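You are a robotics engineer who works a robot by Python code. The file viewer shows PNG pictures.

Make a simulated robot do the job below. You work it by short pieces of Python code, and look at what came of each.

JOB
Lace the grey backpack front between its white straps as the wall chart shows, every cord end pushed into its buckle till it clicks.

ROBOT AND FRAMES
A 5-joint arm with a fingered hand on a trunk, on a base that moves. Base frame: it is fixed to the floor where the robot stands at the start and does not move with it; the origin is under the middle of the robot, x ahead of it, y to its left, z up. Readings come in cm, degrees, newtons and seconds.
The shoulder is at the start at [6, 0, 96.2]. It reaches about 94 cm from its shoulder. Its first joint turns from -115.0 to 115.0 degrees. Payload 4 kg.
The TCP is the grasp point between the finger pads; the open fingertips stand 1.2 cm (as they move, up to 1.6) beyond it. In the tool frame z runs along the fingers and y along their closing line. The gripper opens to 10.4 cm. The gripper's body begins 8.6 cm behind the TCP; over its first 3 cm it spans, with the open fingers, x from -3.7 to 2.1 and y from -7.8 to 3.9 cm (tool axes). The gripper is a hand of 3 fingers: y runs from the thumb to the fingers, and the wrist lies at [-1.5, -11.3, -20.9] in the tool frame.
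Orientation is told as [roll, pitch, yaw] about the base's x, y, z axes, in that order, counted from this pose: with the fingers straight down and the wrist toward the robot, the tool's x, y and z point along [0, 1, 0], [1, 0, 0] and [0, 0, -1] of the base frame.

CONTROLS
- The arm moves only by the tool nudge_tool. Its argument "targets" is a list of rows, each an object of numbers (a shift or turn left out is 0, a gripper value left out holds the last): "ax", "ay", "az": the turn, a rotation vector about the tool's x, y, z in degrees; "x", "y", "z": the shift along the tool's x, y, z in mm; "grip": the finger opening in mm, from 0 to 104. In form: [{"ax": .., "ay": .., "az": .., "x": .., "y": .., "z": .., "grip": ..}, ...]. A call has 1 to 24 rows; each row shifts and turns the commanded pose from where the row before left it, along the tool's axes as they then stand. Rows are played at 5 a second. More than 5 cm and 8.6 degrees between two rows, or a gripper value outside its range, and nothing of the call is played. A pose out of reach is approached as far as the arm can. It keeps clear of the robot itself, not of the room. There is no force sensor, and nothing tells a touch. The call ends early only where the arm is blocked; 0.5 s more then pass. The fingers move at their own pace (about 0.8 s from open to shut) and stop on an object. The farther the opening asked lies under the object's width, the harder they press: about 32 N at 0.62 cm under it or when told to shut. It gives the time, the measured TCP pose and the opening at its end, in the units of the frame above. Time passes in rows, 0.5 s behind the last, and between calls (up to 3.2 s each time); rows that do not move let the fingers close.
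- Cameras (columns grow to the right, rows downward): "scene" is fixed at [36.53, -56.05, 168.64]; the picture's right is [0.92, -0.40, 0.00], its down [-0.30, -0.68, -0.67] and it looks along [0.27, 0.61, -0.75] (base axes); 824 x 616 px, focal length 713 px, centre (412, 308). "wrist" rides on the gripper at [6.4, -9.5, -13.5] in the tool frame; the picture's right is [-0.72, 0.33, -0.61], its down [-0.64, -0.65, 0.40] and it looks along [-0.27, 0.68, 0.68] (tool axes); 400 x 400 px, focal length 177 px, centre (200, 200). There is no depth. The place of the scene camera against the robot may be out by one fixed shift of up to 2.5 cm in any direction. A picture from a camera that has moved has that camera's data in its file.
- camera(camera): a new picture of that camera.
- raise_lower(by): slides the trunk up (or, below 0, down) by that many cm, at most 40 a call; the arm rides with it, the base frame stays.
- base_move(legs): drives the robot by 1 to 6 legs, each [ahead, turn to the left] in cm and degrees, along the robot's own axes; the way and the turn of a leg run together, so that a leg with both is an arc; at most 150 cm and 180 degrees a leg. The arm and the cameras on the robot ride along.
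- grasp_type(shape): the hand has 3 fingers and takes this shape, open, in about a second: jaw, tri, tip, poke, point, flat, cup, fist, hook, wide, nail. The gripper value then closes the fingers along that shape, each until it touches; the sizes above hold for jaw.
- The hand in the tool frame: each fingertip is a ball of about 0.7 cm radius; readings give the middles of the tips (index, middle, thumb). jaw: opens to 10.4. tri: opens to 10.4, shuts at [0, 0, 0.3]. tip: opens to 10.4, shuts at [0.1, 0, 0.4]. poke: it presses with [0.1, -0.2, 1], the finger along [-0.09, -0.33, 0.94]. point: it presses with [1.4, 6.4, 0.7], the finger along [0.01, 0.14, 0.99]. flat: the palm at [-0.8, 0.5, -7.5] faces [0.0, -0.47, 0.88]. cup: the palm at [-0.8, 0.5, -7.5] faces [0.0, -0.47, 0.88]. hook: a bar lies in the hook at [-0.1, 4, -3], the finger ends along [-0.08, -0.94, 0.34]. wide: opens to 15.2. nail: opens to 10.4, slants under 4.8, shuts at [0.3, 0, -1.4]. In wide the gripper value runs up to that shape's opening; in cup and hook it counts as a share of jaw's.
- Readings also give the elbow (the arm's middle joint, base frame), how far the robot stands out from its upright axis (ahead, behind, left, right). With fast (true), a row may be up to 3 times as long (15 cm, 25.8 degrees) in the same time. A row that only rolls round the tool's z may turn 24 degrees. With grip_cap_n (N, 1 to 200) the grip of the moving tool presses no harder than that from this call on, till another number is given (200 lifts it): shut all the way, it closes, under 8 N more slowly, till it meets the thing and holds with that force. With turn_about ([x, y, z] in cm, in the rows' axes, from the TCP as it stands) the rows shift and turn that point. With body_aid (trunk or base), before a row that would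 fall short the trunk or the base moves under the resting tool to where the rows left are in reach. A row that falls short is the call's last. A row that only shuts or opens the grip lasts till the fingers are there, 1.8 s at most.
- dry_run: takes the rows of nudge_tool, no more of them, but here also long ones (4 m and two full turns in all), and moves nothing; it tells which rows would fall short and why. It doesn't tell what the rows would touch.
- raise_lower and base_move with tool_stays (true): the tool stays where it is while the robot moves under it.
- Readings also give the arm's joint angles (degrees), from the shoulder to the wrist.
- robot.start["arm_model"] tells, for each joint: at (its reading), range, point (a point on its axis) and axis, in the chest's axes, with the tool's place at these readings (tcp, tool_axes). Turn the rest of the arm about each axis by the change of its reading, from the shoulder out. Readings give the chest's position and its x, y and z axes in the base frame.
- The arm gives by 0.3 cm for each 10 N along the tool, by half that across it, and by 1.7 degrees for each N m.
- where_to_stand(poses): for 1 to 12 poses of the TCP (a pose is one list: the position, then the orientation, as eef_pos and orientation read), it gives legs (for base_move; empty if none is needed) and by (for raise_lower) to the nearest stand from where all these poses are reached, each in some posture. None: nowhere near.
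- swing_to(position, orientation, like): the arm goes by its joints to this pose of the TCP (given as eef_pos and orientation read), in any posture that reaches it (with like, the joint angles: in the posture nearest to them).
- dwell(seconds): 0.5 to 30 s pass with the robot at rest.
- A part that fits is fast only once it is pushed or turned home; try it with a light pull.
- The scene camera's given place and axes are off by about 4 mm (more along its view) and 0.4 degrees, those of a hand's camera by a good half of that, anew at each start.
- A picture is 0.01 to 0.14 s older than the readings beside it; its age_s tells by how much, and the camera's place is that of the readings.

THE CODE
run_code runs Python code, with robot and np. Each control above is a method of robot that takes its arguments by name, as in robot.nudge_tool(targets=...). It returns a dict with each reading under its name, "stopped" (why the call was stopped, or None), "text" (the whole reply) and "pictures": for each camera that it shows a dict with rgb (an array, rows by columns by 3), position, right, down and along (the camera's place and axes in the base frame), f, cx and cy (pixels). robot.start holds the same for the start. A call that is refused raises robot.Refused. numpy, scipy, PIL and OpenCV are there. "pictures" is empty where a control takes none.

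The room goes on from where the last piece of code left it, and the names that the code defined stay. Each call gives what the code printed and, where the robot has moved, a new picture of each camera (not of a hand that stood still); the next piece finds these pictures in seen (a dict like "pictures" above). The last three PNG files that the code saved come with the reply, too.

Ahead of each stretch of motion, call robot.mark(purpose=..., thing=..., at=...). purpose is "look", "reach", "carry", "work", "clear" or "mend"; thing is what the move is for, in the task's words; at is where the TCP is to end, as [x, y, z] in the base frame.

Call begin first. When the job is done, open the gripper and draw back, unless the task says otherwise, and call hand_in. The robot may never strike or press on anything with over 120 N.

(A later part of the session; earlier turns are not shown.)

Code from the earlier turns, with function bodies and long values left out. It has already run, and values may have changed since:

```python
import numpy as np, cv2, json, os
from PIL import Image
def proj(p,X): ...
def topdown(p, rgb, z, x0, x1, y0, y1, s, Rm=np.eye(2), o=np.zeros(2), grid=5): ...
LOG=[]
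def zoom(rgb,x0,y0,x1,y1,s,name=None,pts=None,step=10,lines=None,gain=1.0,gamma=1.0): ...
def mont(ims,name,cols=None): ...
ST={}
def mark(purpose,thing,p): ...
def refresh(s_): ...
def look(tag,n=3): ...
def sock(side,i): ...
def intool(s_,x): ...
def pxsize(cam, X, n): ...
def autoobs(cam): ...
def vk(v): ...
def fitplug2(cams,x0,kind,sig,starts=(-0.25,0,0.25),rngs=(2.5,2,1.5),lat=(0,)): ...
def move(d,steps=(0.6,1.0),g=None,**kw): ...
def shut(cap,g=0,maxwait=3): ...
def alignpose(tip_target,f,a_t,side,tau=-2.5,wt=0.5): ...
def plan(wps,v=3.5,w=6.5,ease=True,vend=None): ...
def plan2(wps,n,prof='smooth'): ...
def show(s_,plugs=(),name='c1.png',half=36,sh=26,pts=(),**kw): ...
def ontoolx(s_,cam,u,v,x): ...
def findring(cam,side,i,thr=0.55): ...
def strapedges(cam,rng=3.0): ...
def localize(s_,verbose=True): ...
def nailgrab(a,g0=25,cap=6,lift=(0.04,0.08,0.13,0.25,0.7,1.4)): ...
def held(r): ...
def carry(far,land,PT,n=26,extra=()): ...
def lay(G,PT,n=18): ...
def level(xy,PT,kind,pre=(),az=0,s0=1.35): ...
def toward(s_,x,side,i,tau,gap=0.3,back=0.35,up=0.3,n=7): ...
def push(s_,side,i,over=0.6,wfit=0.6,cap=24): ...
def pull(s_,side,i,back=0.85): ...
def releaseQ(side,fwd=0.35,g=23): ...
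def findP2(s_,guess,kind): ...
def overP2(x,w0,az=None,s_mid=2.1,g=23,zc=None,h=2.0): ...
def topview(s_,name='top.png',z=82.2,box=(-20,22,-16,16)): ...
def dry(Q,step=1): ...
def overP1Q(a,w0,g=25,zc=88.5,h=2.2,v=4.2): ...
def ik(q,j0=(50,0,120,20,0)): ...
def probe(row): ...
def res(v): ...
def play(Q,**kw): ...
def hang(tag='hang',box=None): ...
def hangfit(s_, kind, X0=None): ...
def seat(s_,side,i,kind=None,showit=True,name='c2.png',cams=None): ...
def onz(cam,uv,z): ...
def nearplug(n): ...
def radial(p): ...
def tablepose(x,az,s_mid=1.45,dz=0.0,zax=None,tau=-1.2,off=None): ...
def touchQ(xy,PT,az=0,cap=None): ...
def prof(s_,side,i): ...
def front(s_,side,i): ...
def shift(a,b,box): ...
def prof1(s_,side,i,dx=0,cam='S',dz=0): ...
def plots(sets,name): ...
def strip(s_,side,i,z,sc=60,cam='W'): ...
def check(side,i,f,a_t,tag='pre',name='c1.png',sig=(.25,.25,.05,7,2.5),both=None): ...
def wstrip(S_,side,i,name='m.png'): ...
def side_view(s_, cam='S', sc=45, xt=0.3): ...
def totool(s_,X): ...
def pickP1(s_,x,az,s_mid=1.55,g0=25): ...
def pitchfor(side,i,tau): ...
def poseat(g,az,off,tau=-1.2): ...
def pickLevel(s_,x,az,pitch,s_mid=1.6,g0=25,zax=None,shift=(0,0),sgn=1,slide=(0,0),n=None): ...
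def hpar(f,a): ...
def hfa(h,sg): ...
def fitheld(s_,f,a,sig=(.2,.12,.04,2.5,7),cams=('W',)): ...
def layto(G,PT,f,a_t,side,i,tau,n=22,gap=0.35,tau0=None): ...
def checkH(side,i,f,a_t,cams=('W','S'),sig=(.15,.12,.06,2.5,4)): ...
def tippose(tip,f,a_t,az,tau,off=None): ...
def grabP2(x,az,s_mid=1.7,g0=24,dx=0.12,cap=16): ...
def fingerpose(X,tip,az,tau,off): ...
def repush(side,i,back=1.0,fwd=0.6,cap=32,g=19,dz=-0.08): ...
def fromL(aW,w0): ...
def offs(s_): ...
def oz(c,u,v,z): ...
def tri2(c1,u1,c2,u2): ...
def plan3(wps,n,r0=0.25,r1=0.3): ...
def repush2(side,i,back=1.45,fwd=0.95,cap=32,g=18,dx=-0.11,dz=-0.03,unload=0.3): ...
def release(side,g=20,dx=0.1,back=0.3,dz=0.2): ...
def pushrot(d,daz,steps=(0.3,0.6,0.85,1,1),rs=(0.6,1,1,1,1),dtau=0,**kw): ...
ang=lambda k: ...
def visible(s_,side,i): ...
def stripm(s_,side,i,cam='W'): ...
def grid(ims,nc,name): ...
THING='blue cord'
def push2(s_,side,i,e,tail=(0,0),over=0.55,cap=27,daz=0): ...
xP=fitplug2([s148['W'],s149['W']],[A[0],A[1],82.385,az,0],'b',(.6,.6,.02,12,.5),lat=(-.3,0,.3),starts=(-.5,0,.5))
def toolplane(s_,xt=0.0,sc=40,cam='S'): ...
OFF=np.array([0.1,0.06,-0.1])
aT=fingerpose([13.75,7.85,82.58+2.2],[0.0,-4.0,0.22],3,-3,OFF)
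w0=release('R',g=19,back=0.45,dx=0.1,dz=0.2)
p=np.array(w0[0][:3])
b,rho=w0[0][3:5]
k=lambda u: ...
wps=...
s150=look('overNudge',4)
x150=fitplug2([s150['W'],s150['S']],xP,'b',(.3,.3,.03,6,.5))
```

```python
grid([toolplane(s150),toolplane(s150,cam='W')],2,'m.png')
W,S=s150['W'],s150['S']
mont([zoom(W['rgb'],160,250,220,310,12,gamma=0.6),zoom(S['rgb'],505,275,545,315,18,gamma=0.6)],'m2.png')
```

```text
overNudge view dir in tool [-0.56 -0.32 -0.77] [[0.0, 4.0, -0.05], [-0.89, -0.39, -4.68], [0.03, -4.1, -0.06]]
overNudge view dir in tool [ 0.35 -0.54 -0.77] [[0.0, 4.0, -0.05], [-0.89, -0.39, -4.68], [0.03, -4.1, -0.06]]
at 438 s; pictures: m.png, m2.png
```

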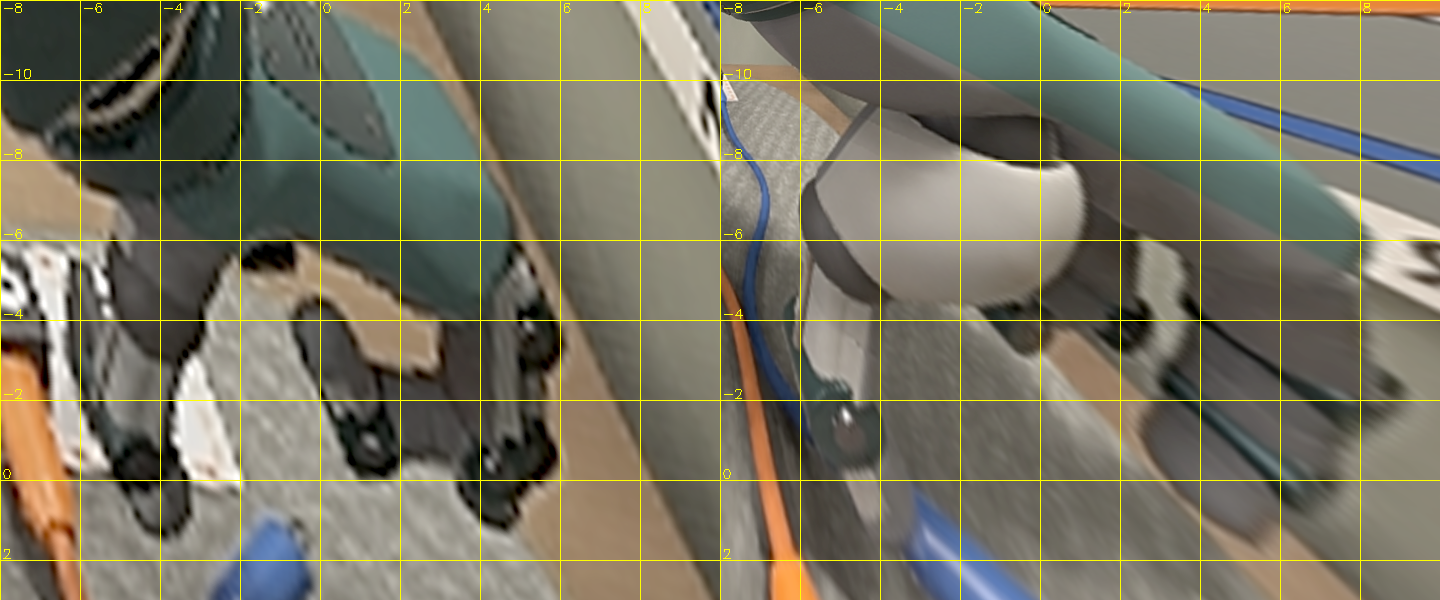

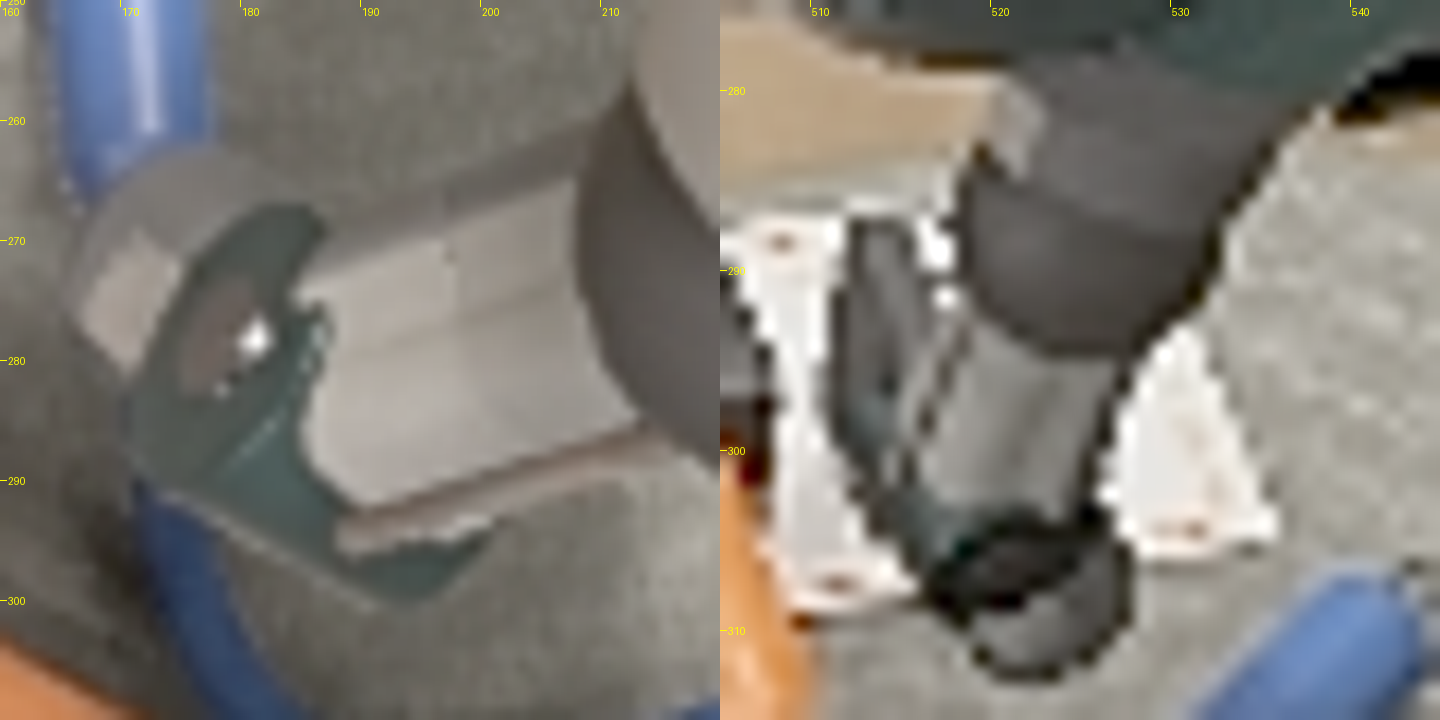

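```python
off=s150['p']-s150['cmd'][0]; th=np.array([0.02,-4.08,-0.06])
pts=[[13.65,7.87,84.2],[13.72,7.87,83.1],[13.8,7.82,82.62],[14.3,7.5,82.58],[15.2,7.25,82.58],[16.2,7.05,82.58],[16.75,6.95,82.58],[16.9,6.92,82.58]]
Q=[[*fingerpose(X,th,3,-3,off),66] for X in pts]
mark('mend','blue cord end',Q[-1])
r=play(Q); s151=look('nudged',4); localize(s151); print(s151['T'])
Image.fromarray(np.hstack([topdown(c,c['rgb'],82.3,8,24,0,14,36,grid=2) for c in (s151['W'],s151['S'])])).save('top.png')
```

```text
t 440.0 cmd [20.966  7.055 82.778] err [-0.002  0.139 -0.048] rot err [-0.001  0.173  0.051] gap 6.57 [[0.0, 4.0, -0.05], [-0.89, -0.39, -4.68], [0.03, -4.1, -0.06]]
loc 2 19 shift [ 0.034 -0.062 -0.023] true-cmd [ 0.008  0.029 -0.047] res 0.1 edge 0.0
[[24.961  7.283 82.992]
 [20.389  6.055 87.361]
 [16.88   6.908 82.574]]
at 440 s; pictures: scene, wrist, top.png
```

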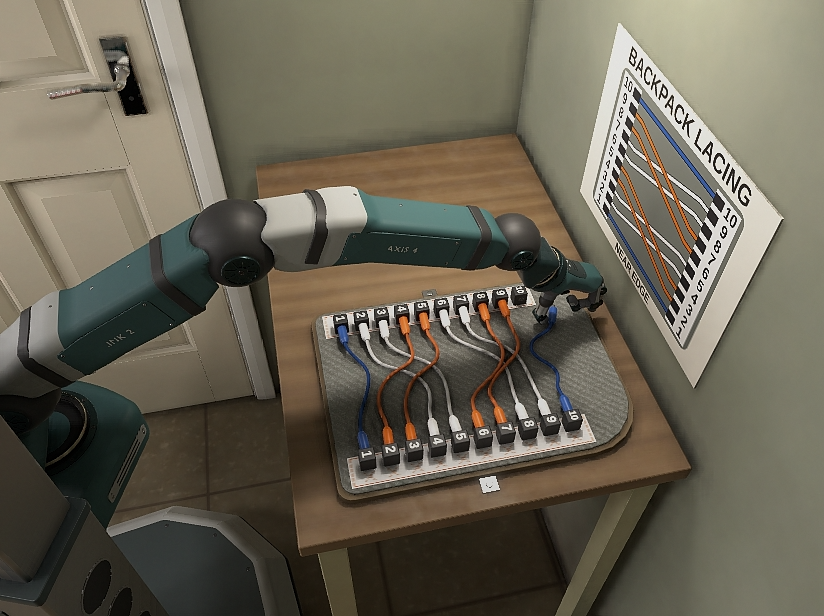

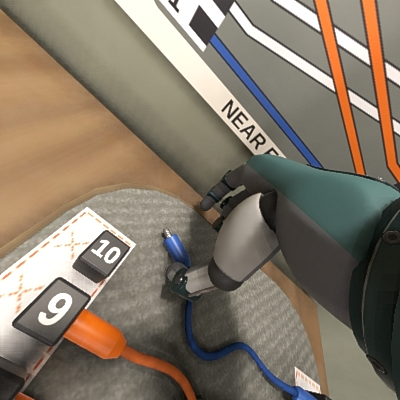

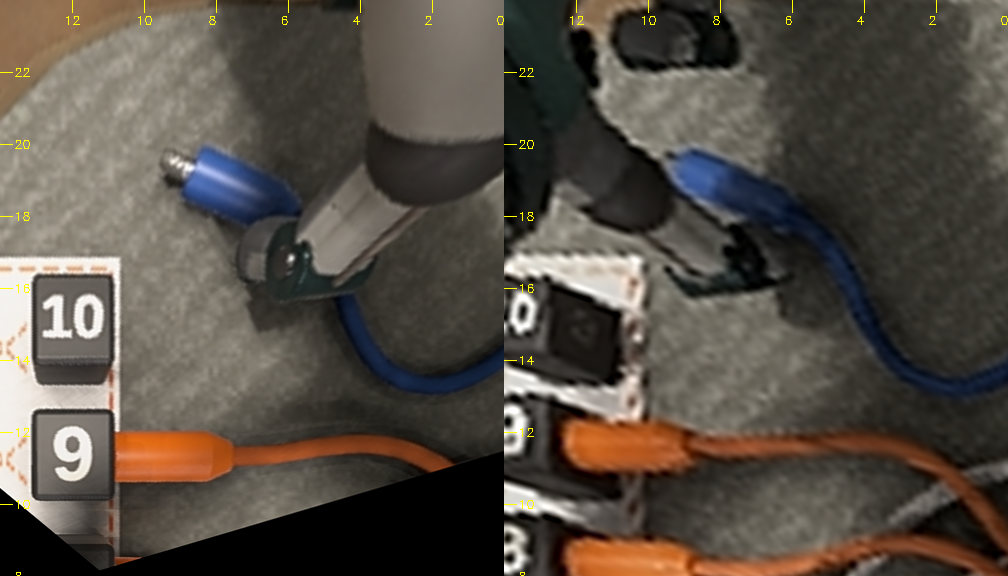

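```python
xP=fitplug2([s151['W'],s151['S']],[19.2,8.65,82.385,64,0],'b',(.4,.4,.02,8,.5),lat=(-.2,0,.2))
OFF=np.array([0.03,0.05,-0.06])
a=tablepose(xP,-9,1.75,zax=82.385); p=ST['p'].copy(); b,rho=ST['b'],ST['rho']; k=lambda u:[b+(a[3]-b)*u,rho+(a[4]-rho)*u]
mark('reach','blue cord end',a)
Q=[[p[0]-0.2,p[1]+0.05,p[2]+0.5,b,rho,66],[p[0]-0.45,p[1]+0.05,p[2]+1.5,*k(0.15),66],[p[0]-1.0,p[1],p[2]+1.9,*k(0.45),24],[a[0]+0.7,a[1],p[2]+1.7,*k(0.8),24],[a[0]+0.15,a[1],a[2]+2.8,*k(0.97),24],[a[0],a[1],a[2]+2.1,*k(1),24]]
r=play(Q); s152=look('overP2',4); localize(s152); print(s152['T'])
x152=fitplug2([s152['W'],s152['S']],xP,'b',(.3,.3,.03,6,.5)); show(s152,[x152],half=45)
```

```text
plug [19.199  8.672 82.376 65.102  0.019] score 94.2
pose [18.513  7.032 80.865] b,rho 39.4 16.4 lean 10.3 reach 62.3 misalign -15.9
t 441.6 cmd [18.513  7.032 82.965] err [-0.041  0.027 -0.055] rot err [-0.108  0.186  0.032] gap 2.69 [[0.19, 1.84, -1.39], [-0.89, -0.39, -4.68], [0.17, -2.18, -1.55]]
loc 4 28 shift [ 0.082  0.03  -0.005] true-cmd [ 0.072  0.068 -0.024] res 0.19 edge -0.06
[[20.358  6.751 84.385]
 [17.823  5.478 87.371]
 [16.378  7.338 84.443]]
plug [19.204  8.676 82.376 65.018 -0.104] score 79.6
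at 442 s; pictures: scene, wrist, c1.png
```

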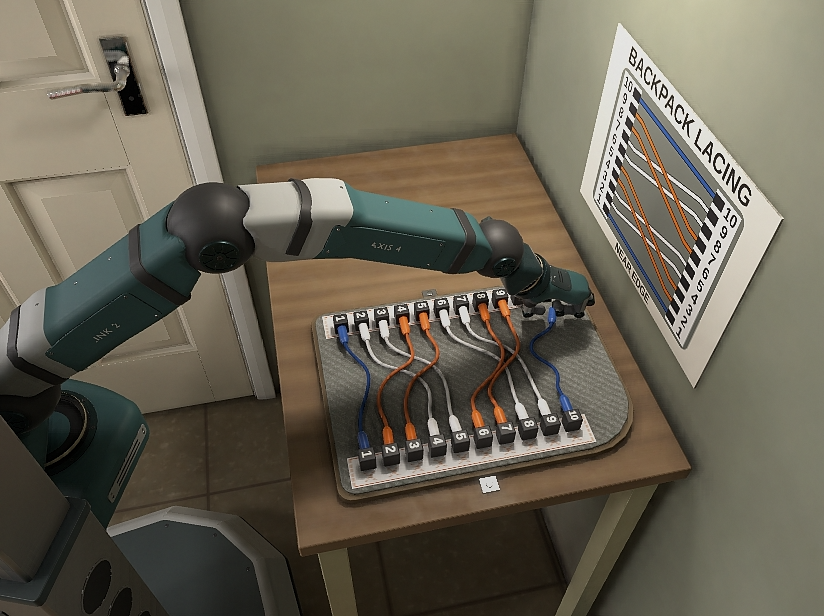

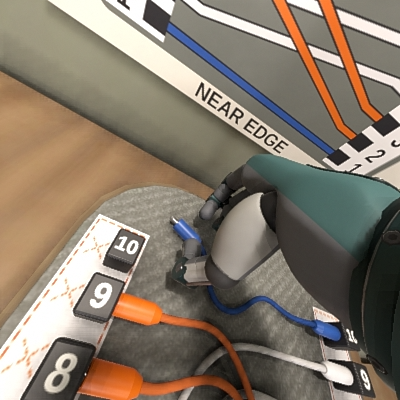

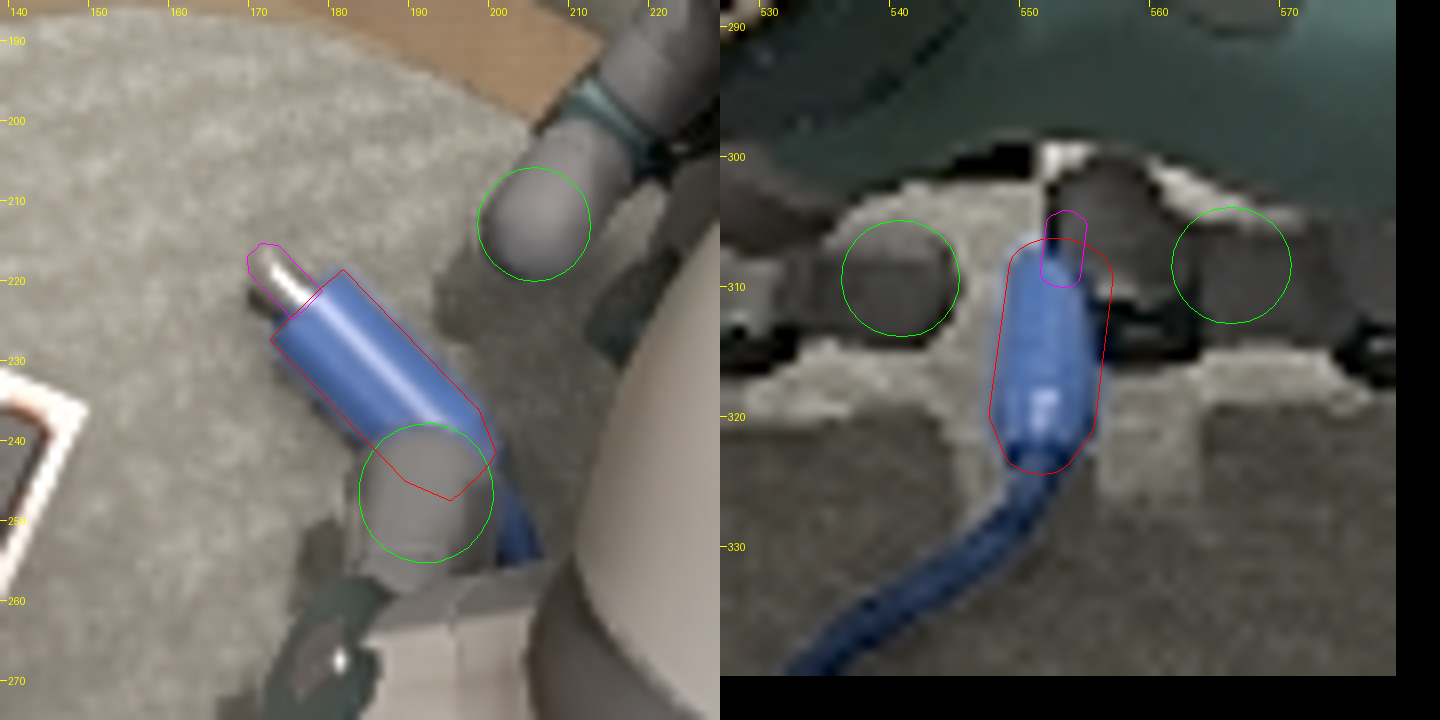

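```python
print(offs(s152))
s153,x153,ok=pickLevel(s152,x152,-9,3.8,s_mid=1.72,g0=24,zax=82.385,shift=(0.05,0),sgn=1,slide=(-0.3,0.1))
localize(s153); x153=fitplug2([s153['W'],s153['S']],x153,'b',(.25,.25,0.04,6,1.5),lat=(-.2,0,.2)); print(intool(s153,x153)); show(s153,[x153],name='c1.png')
```

```text
[ 0.047  0.051 -0.066]
az -9 -> -0.4 lean 10.3 -> 3.8
t 444.8 cmd [18.26   7.011 80.879] err [0.123 0.092 0.151] rot err [-0.201  0.099  0.001] gap 0.84 [[0.31, 1.05, -1.22], [-0.89, -0.39, -5.53], [0.25, -1.31, -1.58]]
t 446.0 cmd [18.26   7.011 80.999] err [-0.028 -0.02   0.101] rot err [-0.101  0.099  0.008] gap 0.54 [[0.35, 0.89, -1.2], [-0.84, -0.18, -5.89], [0.21, -1.29, -1.58]]
tips apart 2.22
tips [19.079  7.31  82.281] [16.891  7.161 82.602]
plug [18.034  8.828 82.395 89.107  0.224] score 46.6
(array([ 1.866, -0.163, -1.236]), array([0.998, 0.008, 0.063]), np.float64(3.6400734823993104), np.float64(0.4829669151779145))
loc 4 25 shift [ 0.016  0.045 -0.01 ] true-cmd [-0.029  0.082  0.032] res 0.15 edge -0.05
plug [18.04   8.858 82.403 88.854 -0.142] score 60.5
(array([ 1.856, -0.172, -1.251]), array([0.997, 0.015, 0.072]), np.float64(4.138737508612375), np.float64(0.8415929801825993))
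at 446 s; pictures: scene, wrist, c1.png
```

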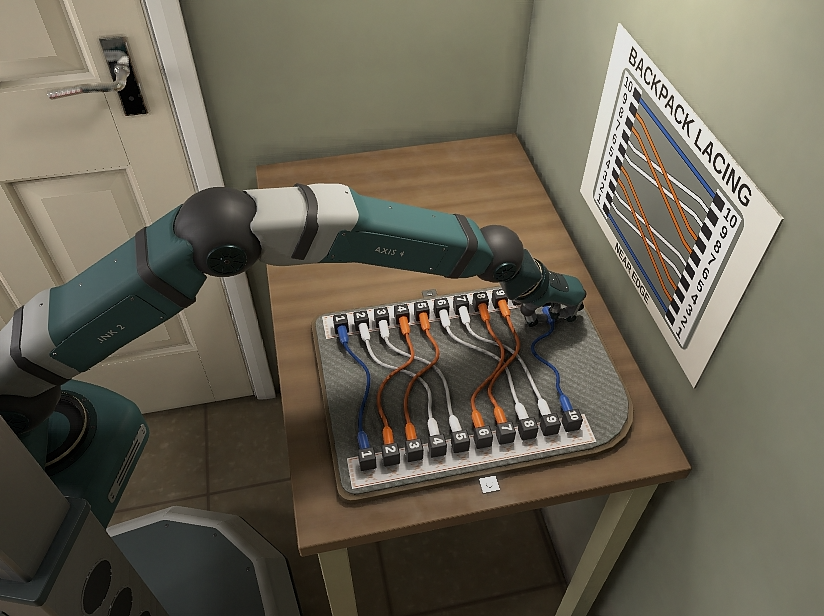

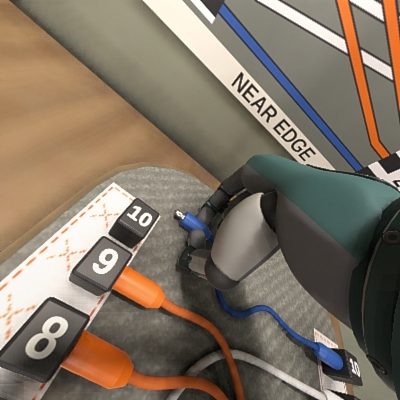

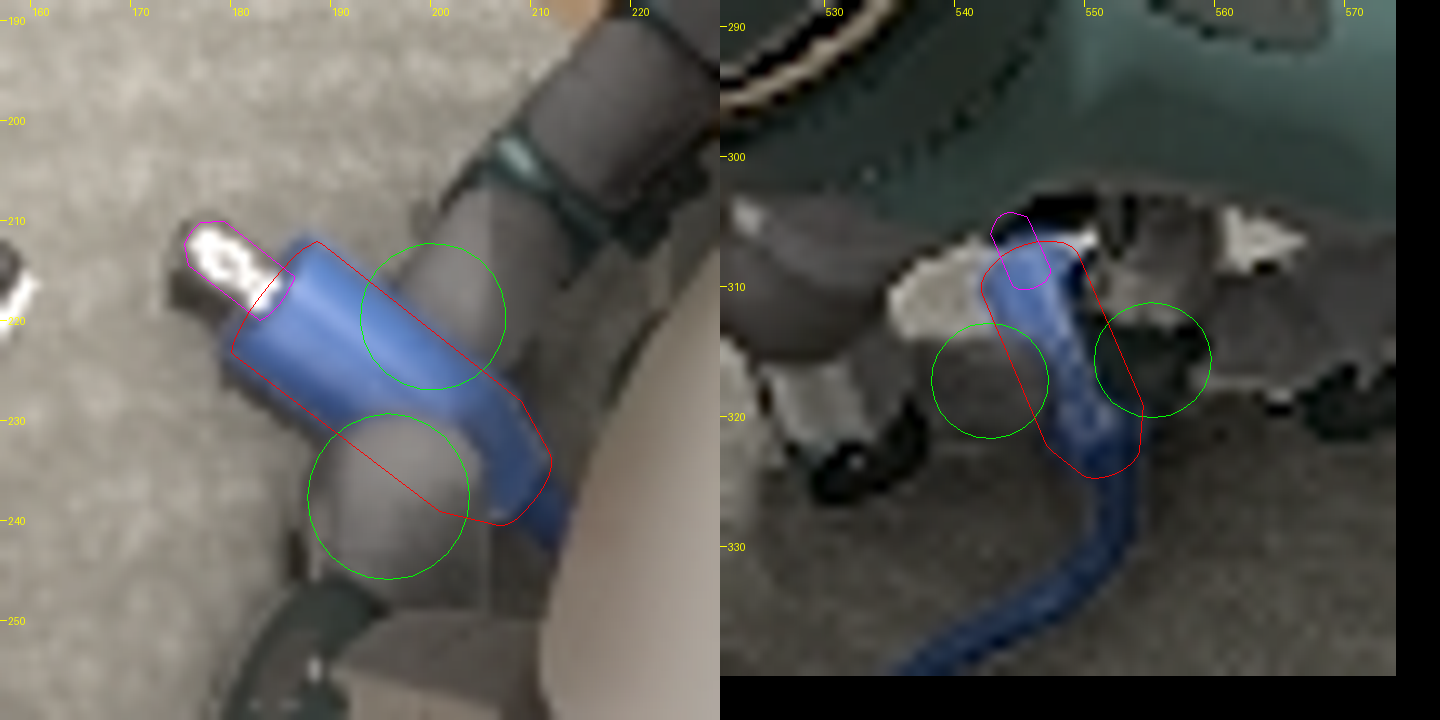

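```python
OFF=np.array([0.08,0.02,-0.09])
x=x153.copy(); x[1]+=0.03; x[3]=90.3; x[0]-=0.04
f,a_t,_,_=intool(s153,x)
a=np.array(alignpose(sock('L',10)-[0,0.33,0],f,a_t,'L',tau=14.3,wt=1.0)); q0=np.r_[ST['p'],ST['b'],ST['rho']]; print(a)
ang=lambda k:q0[3:]+(a[3:]-q0[3:])*k
wps=[np.r_[17.9,7.05,81.75,ang(0.45),0],np.r_[16.5,7.2,a[2]+0.3,ang(1),0],np.r_[a[0]+0.15,a[1]-0.35,a[2]+0.12,a[3:],0],np.r_[a,0]]
mark('carry',THING+' end, left buckle 10',a)
r=play(plan2(wps,7,'cos')); s154=checkH('L',10,f,a_t)
```

```text
align: az 89.7 el -0.8 lean 3.1 tau 14.2
[14.236  7.921 82.034 22.95   7.891]
t 447.9 cmd [14.236  7.921 82.034] err [ 0.036 -0.13   0.126] rot err [-0.224  0.039  0.008] gap 0.59 [[0.36, 0.86, -1.27], [-0.84, -0.18, -5.89], [0.42, -1.38, -1.48]]
loc 6 28 shift [-0.007  0.007 -0.089] true-cmd [-0.029 -0.043 -0.053] res 0.09 edge -0.01
held [ 1.559 -0.195 -1.361 -0.608  4.109] -> [ 1.651 -0.227 -1.336  1.757 -0.156] score 51.0
held [ 1.559 -0.195 -1.361 -0.608  4.109] -> [ 1.645 -0.211 -1.316  3.213  1.694] score 77.9
tip-socket W [-0.    -0.305  0.174] WS [ 0.052 -0.311  0.055] rigid [-0.112 -0.391  0.034]
at 448 s; pictures: scene, wrist, c1.png
```

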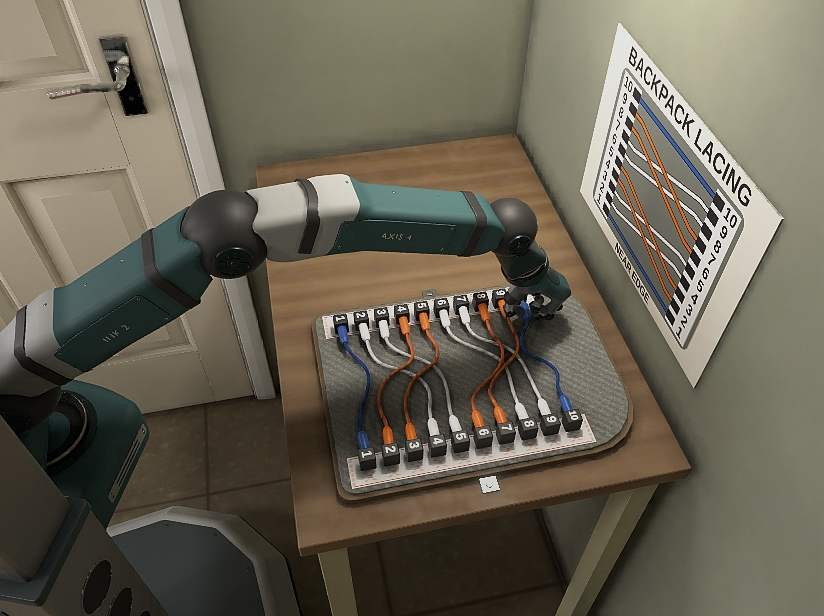

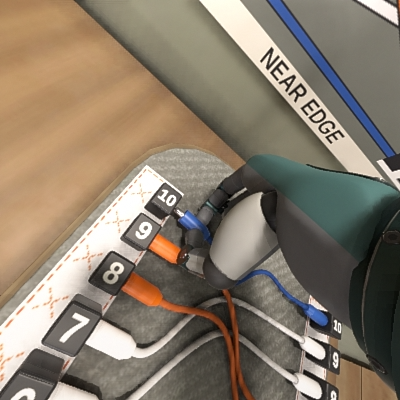

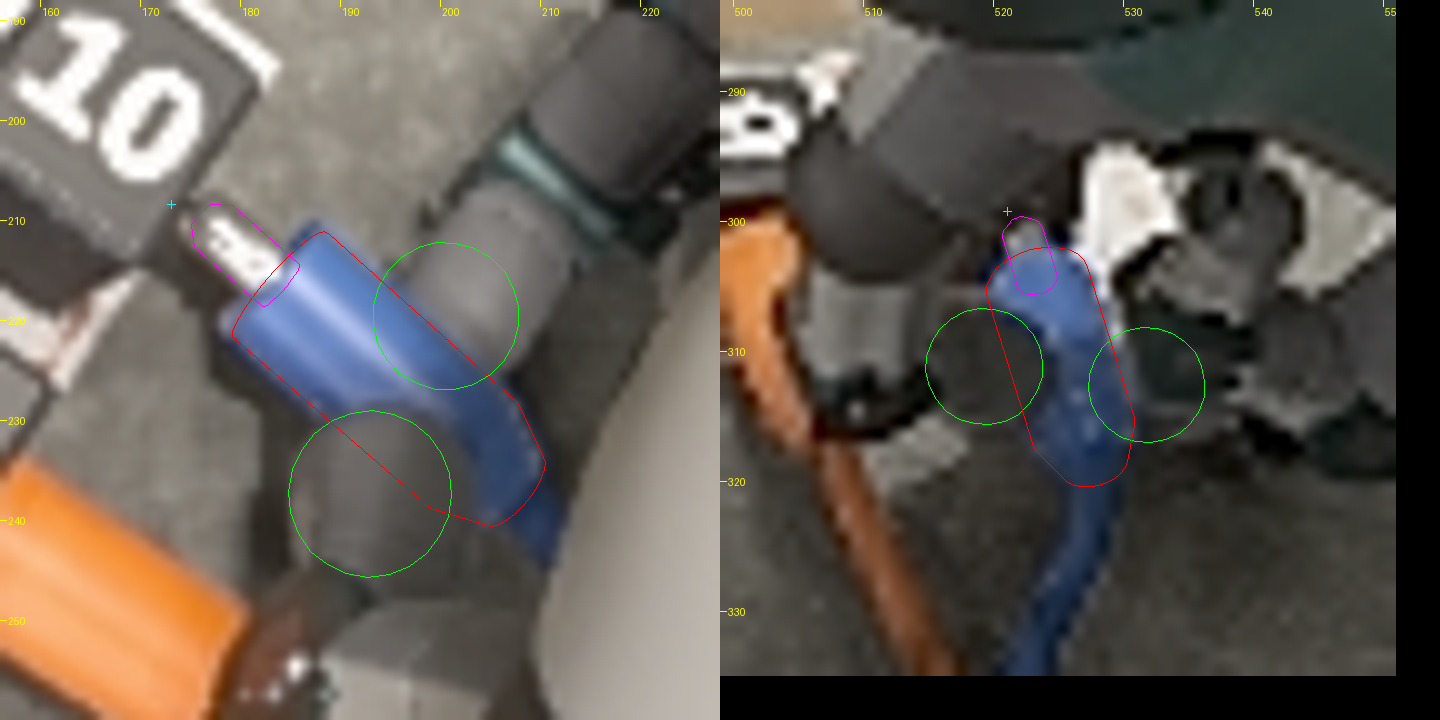

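```python
s155=push2(s154,'L',10,(0.03,-0.29,0.07),tail=(0.06,0.02),over=0.55,cap=29)
grid([stripm(s155,'L',10),stripm(s155,'L',10,'S'),stripm(s155,'L',8),stripm(s155,'L',8,'S'),stripm(s155,'L',7),stripm(s155,'L',7,'S')],2,'m.png')
```

```text
t 449.5 cmd [14.266  9.678 81.981] err [ 0.097 -0.279 -0.021] rot err [-0.038  0.226  0.212] gap 0.51 [[0.36, 0.86, -1.27], [-0.84, -0.18, -5.89], [0.09, -1.17, -1.54]]
loc 6 27 shift [-0.022 -0.063 -0.073] true-cmd [ 0.024 -0.376  0.008] res 0.08 edge -0.05
force 22.2 [[15.448  9.549 83.029]
 [13.536  9.305 83.773]]
at 449 s; pictures: scene, wrist, m.png
```

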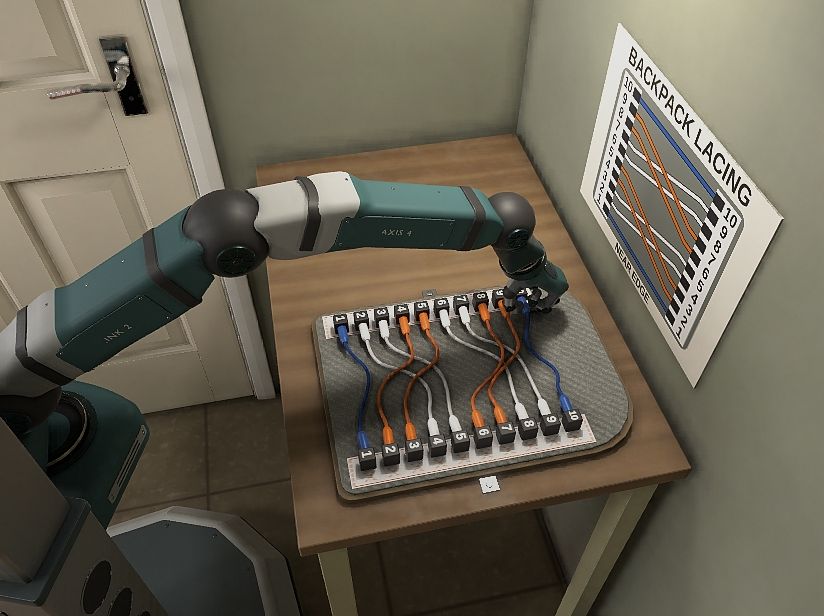

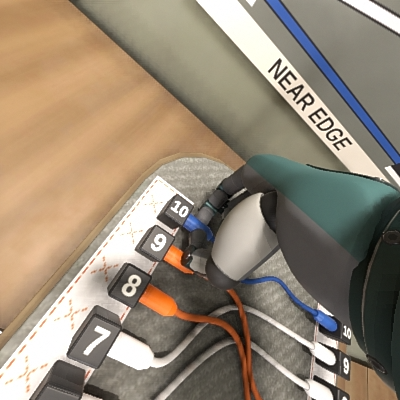

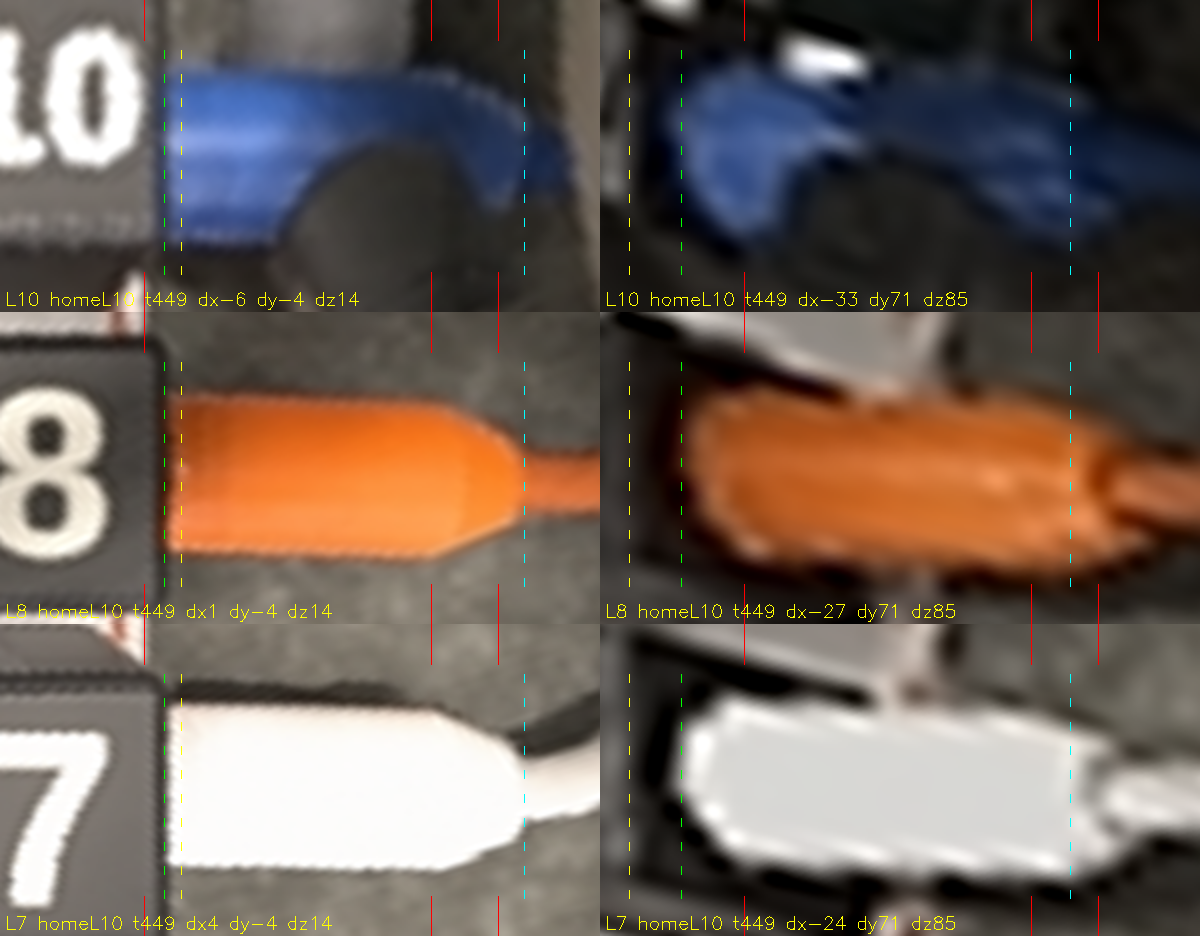

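```python
def latest(side,i,tmin,maxd=19,n=2):
    L=[(k,s) for k,s in enumerate(LOG) if 'obs' in s and s['r'].get('time_s',0)>tmin and visible(s,side,i) and visible(s,side,i)<maxd]
    return [(k,s['tag'],int(s['r']['time_s']),np.round(s['W']['position']-sock(side,i)).tolist()) for k,s in L]
for i,t in ((1,246),(2,247),(3,247),(4,247),(5,247),(6,291),(9,378)): print(i,latest('L',i,t,21))
```

```text
1 [(106, 'homeL1', 246, [-11.0, 2.0, 11.0]), (107, 'overP2', 249, [-12.0, -10.0, 11.0])]
2 []
3 [(124, 'preL6', 284, [4.0, 2.0, 14.0]), (125, 'homeL6', 286, [4.0, 4.0, 15.0]), (126, 'regrip', 289, [4.0, 3.0, 14.0]), (127, 'home2L6', 290, [4.0, 3.0, 14.0])]
4 [(124, 'preL6', 284, [1.0, 2.0, 14.0]), (125, 'homeL6', 286, [1.0, 4.0, 15.0]), (126, 'regrip', 289, [1.0, 3.0, 14.0]), (127, 'home2L6', 290, [1.0, 3.0, 14.0]), (133, 'preL7', 312, [4.0, 3.0, 14.0]), (134, 'homeL7', 314, [4.0, 4.0, 15.0])]
5 [(124, 'preL6', 284, [-2.0, 2.0, 14.0]), (125, 'homeL6', 286, [-2.0, 4.0, 15.0]), (126, 'regrip', 289, [-2.0, 3.0, 14.0]), (127, 'home2L6', 290, [-2.0, 3.0, 14.0]), (133, 'preL7', 312, [1.0, 3.0, 14.0]), (134, 'homeL7', 314, [1.0, 4.0, 15.0]), (141, 'preL8', 337, [4.0, 2.0, 14.0]), (142, 'homeL8', 339, [4.0, 4.0, 15.0]), (143, 'home8b', 339, [4.0, 4.0, 15.0])]
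6 [(133, 'preL7', 312, [-2.0, 3.0, 14.0]), (134, 'homeL7', 314, [-2.0, 4.0, 15.0]), (141, 'preL8', 337, [1.0, 2.0, 14.0]), (142, 'homeL8', 339, [1.0, 4.0, 15.0]), (143, 'home8b', 339, [1.0, 4.0, 15.0]), (154, 'preL9', 370, [4.0, 3.0, 14.0]), (155, 'homeL9', 372, [4.0, 4.0, 15.0]), (156, 'regrip', 375, [4.0, 3.0, 14.0]), (157, 'home2L9', 376, [4.0, 4.0, 14.0])]
9 [(179, 'overNudge', 437, [-4.0, 2.0, 15.0]), (180, 'nudged', 440, [-1.0, 1.0, 13.0]), (181, 'overP2', 441, [-2.0, 1.0, 14.0]), (182, 'lev', 446, [-3.0, 1.0, 11.0]), (183, 'preL10', 447, [-3.0, 2.0, 14.0]), (184, 'homeL10', 449, [-3.0, 4.0, 14.0])]
at 449 s; pictures: none, as the robot has not moved
```

```python
print([(k,s['tag'],int(s['r']['time_s']),np.round(s['W']['position']-sock('L',2)).tolist()) for k,s in enumerate(LOG) if 'obs' in s and visible(s,'L',2) and visible(s,'L',2)<20 and s['r'].get('time_s',0)>50])
sel=[(106,1),(107,1),(124,3),(127,3),(124,4),(133,4),(141,5),(154,6),(180,9),(182,9)]
grid([stripm(LOG[k],'L',i) for k,i in sel],2,'m.png')
SS=look('all',10); localize(SS)
grid([stripm(SS,'L',i,'S') for i in (1,2,3,4,5,6)]+[stripm(SS,'R',i,'S') for i in (1,2,3,4)],2,'m2.png')
```

```text
[(25, 'afterL2', 51, [-7.0, -0.0, 18.0]), (44, 'laid2', 97, [-2.0, 1.0, 14.0]), (47, 'level', 107, [-3.0, 1.0, 12.0]), (48, 'preL3', 109, [-2.0, 3.0, 14.0]), (49, 'homeL3', 111, [-2.0, 4.0, 15.0]), (50, 'pullL3', 112, [-2.0, 4.0, 14.0]), (67, 'level', 151, [1.0, 1.0, 12.0]), (68, 'preL4', 153, [1.0, 3.0, 14.0]), (69, 'homeL4', 154, [1.0, 4.0, 15.0]), (70, 'pullL4', 155, [1.0, 4.0, 15.0]), (77, 'preL5', 181, [4.0, 2.0, 15.0]), (78, 'homeL5', 182, [4.0, 4.0, 15.0]), (79, 'pullL5', 183, [4.0, 4.0, 15.0]), (80, 'pull2', 183, [4.0, 4.0, 15.0]), (85, 'overP2', 196, [-12.0, -9.0, 12.0]), (86, 'grabP2', 199, [-12.0, -10.0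, 10.0]), (87, 'reopen', 201, [-12.0, -10.0, 10.0]), (102, 'preL1', 243, [-14.0, 1.0, 11.0]), (103, 'preL1', 244, [-15.0, 1.0, 11.0]), (104, 'preL1', 244, [-15.0, 1.0, 11.0]), (105, 'preL1', 245, [-15.0, 2.0, 11.0]), (106, 'homeL1', 246, [-14.0, 2.0, 11.0])]
loc 6 29 shift [-0.022 -0.063 -0.071] true-cmd [ 0.024 -0.375  0.011] res 0.09 edge -0.03
at 449 s; pictures: m.png, m2.png
```

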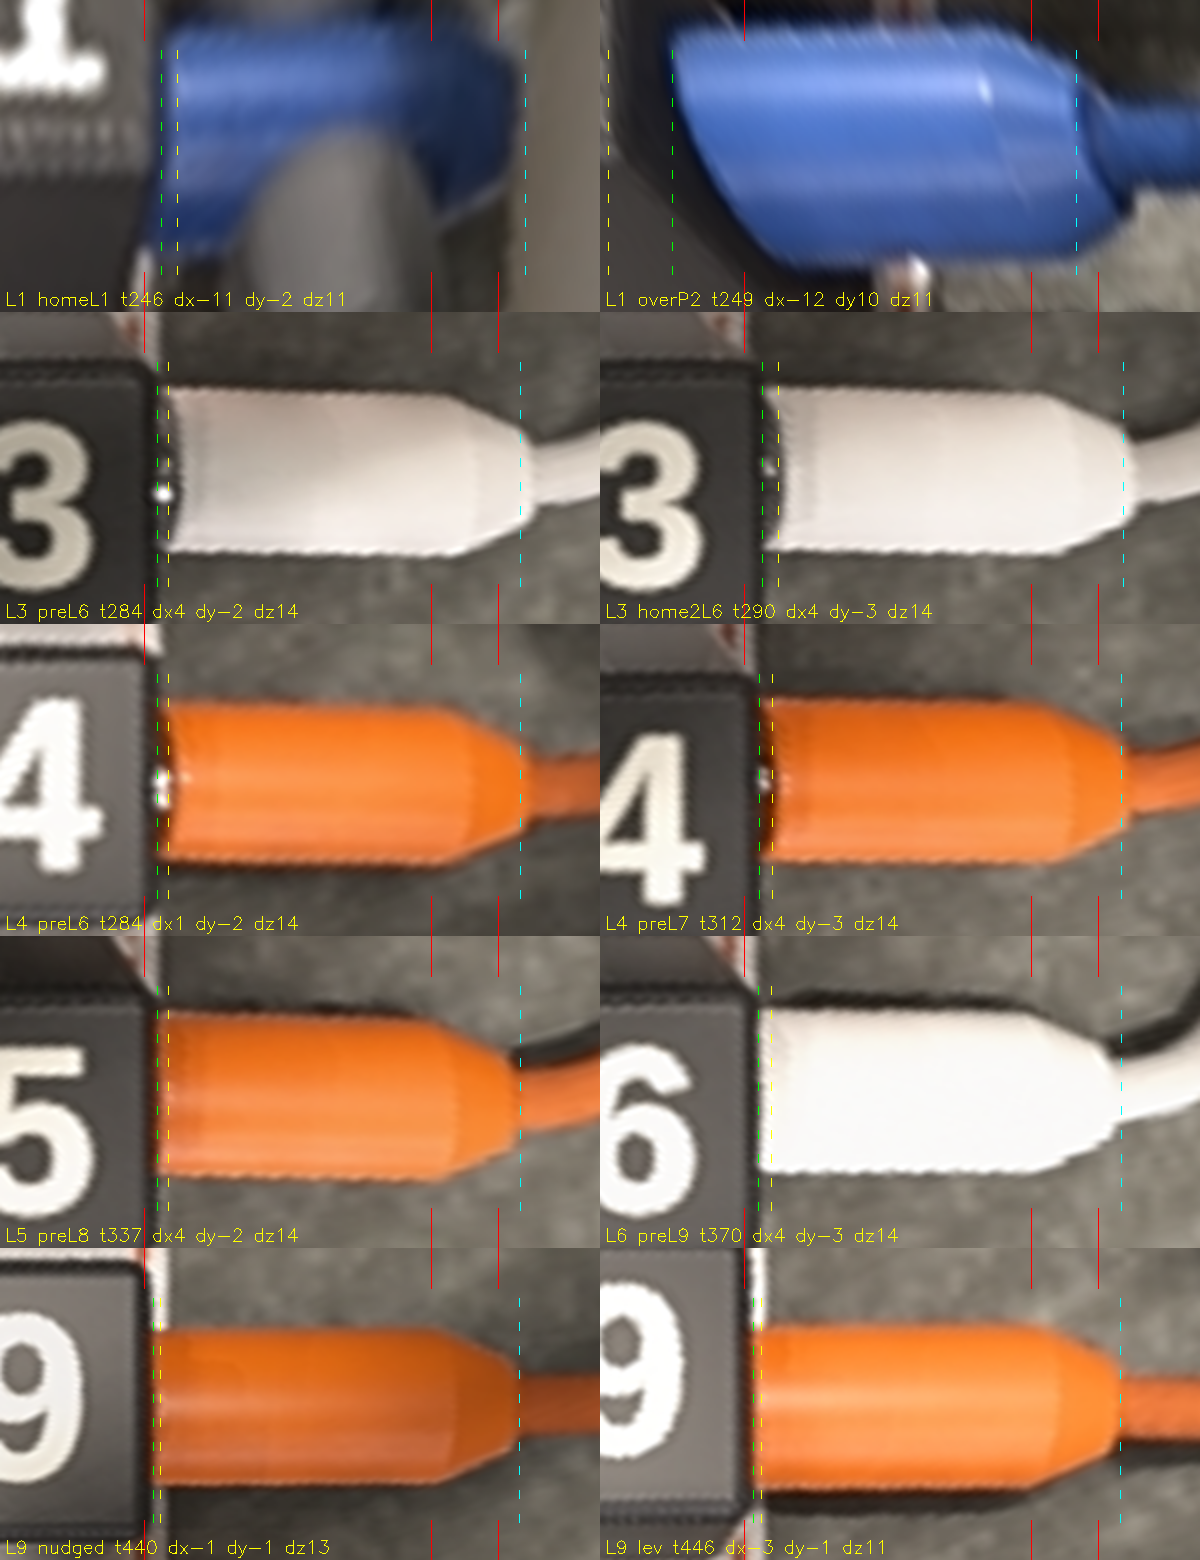

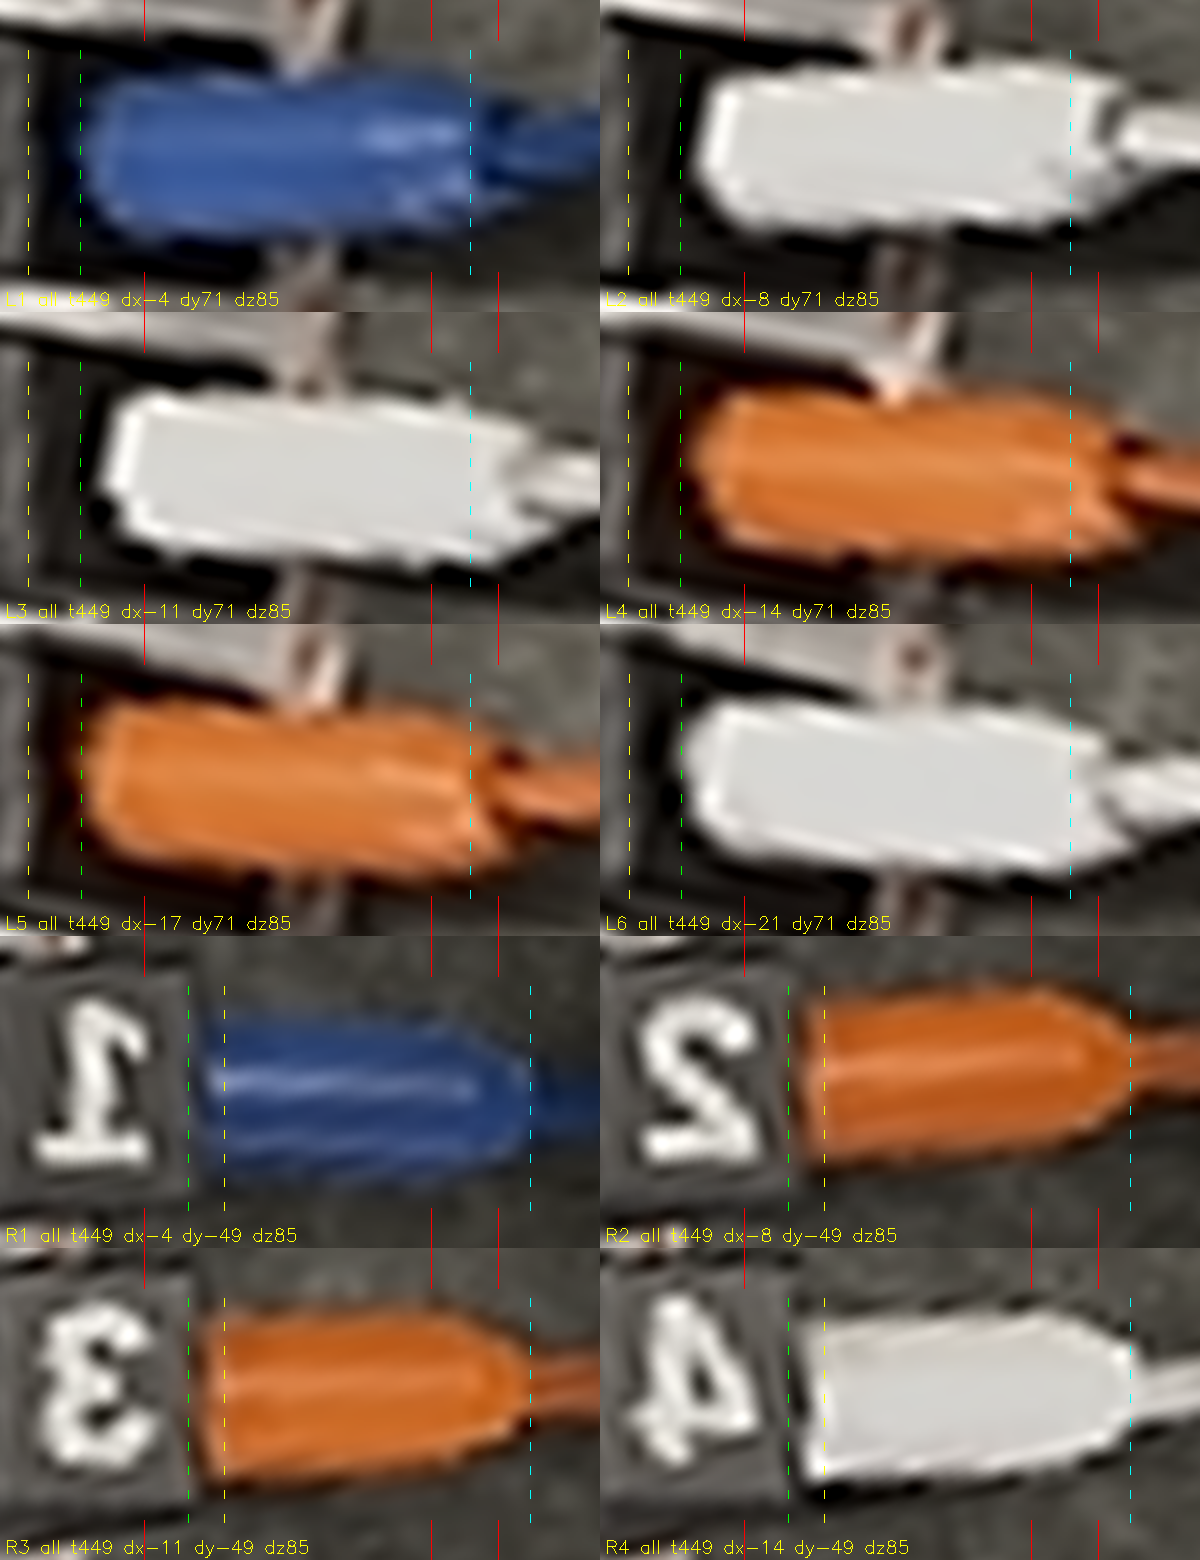

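```python
OFF=np.array([0.07,0.03,-0.1]); TP=np.array([0.05,-0.08,0.35])
def forkpose(X,az=-2,tau=-3,off=None,pt=None): return fingerpose(X,TP if pt is None else pt,az,tau,OFF if off is None else off)
aF=forkpose([sock('L',4)[0],7.85,86.6]); print(aF)
w0=release('L',g=19,back=0.35,dx=0.1,dz=0.2); w0[0][2]+=0.1
p=np.array(w0[0][:3]); b,rho=w0[0][3:5]; k=lambda u:[b+(aF[3]-b)*u,rho+(aF[4]-rho)*u]
mark('reach','orange cord end, left buckle 4',forkpose([sock('L',4)[0],7.9,83.29]))
r=play(plan(w0+[[p[0]-2.0,8.3,86.3,*k(0.15),19],[4,7.9,87.4,*k(0.65),19],[*aF,19]],v=4.0))
r=robot.grasp_type(shape='tip'); ST['r']=r; ST['grip']=104; print(r['fingertips'],r['stopped'])
s156=look('tipopen',4); localize(s156); topview(s156)
```

```text
[-4.805  7.724 87.045 40.564 11.175]
t 450.5 cmd [14.366  9.328 82.181] err [-0.037  0.033  0.049] rot err [-0.119 -0.045 -0.075] gap 2.06 [[0.24, 1.84, -1.43], [-0.87, -0.29, -5.28], [0.28, -1.88, -1.51]]
t 452.4 cmd [-4.805  7.724 87.045] err [-0.047 -0.073  0.025] rot err [-0.218  0.141  0.124] gap 1.91 [[0.25, 1.71, -1.24], [-0.91, -0.37, -4.73], [0.21, -1.66, -1.52]]
[[0.01, 5.8, 0.32], [-0.91, -0.37, -4.73], [0.03, -5.79, 0.19]] None
loc 12 36 shift [-0.055  0.006  0.01 ] true-cmd [-0.084  0.005  0.048] res 0.04 edge -0.01
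at 456 s; pictures: scene, wrist, top.png
```

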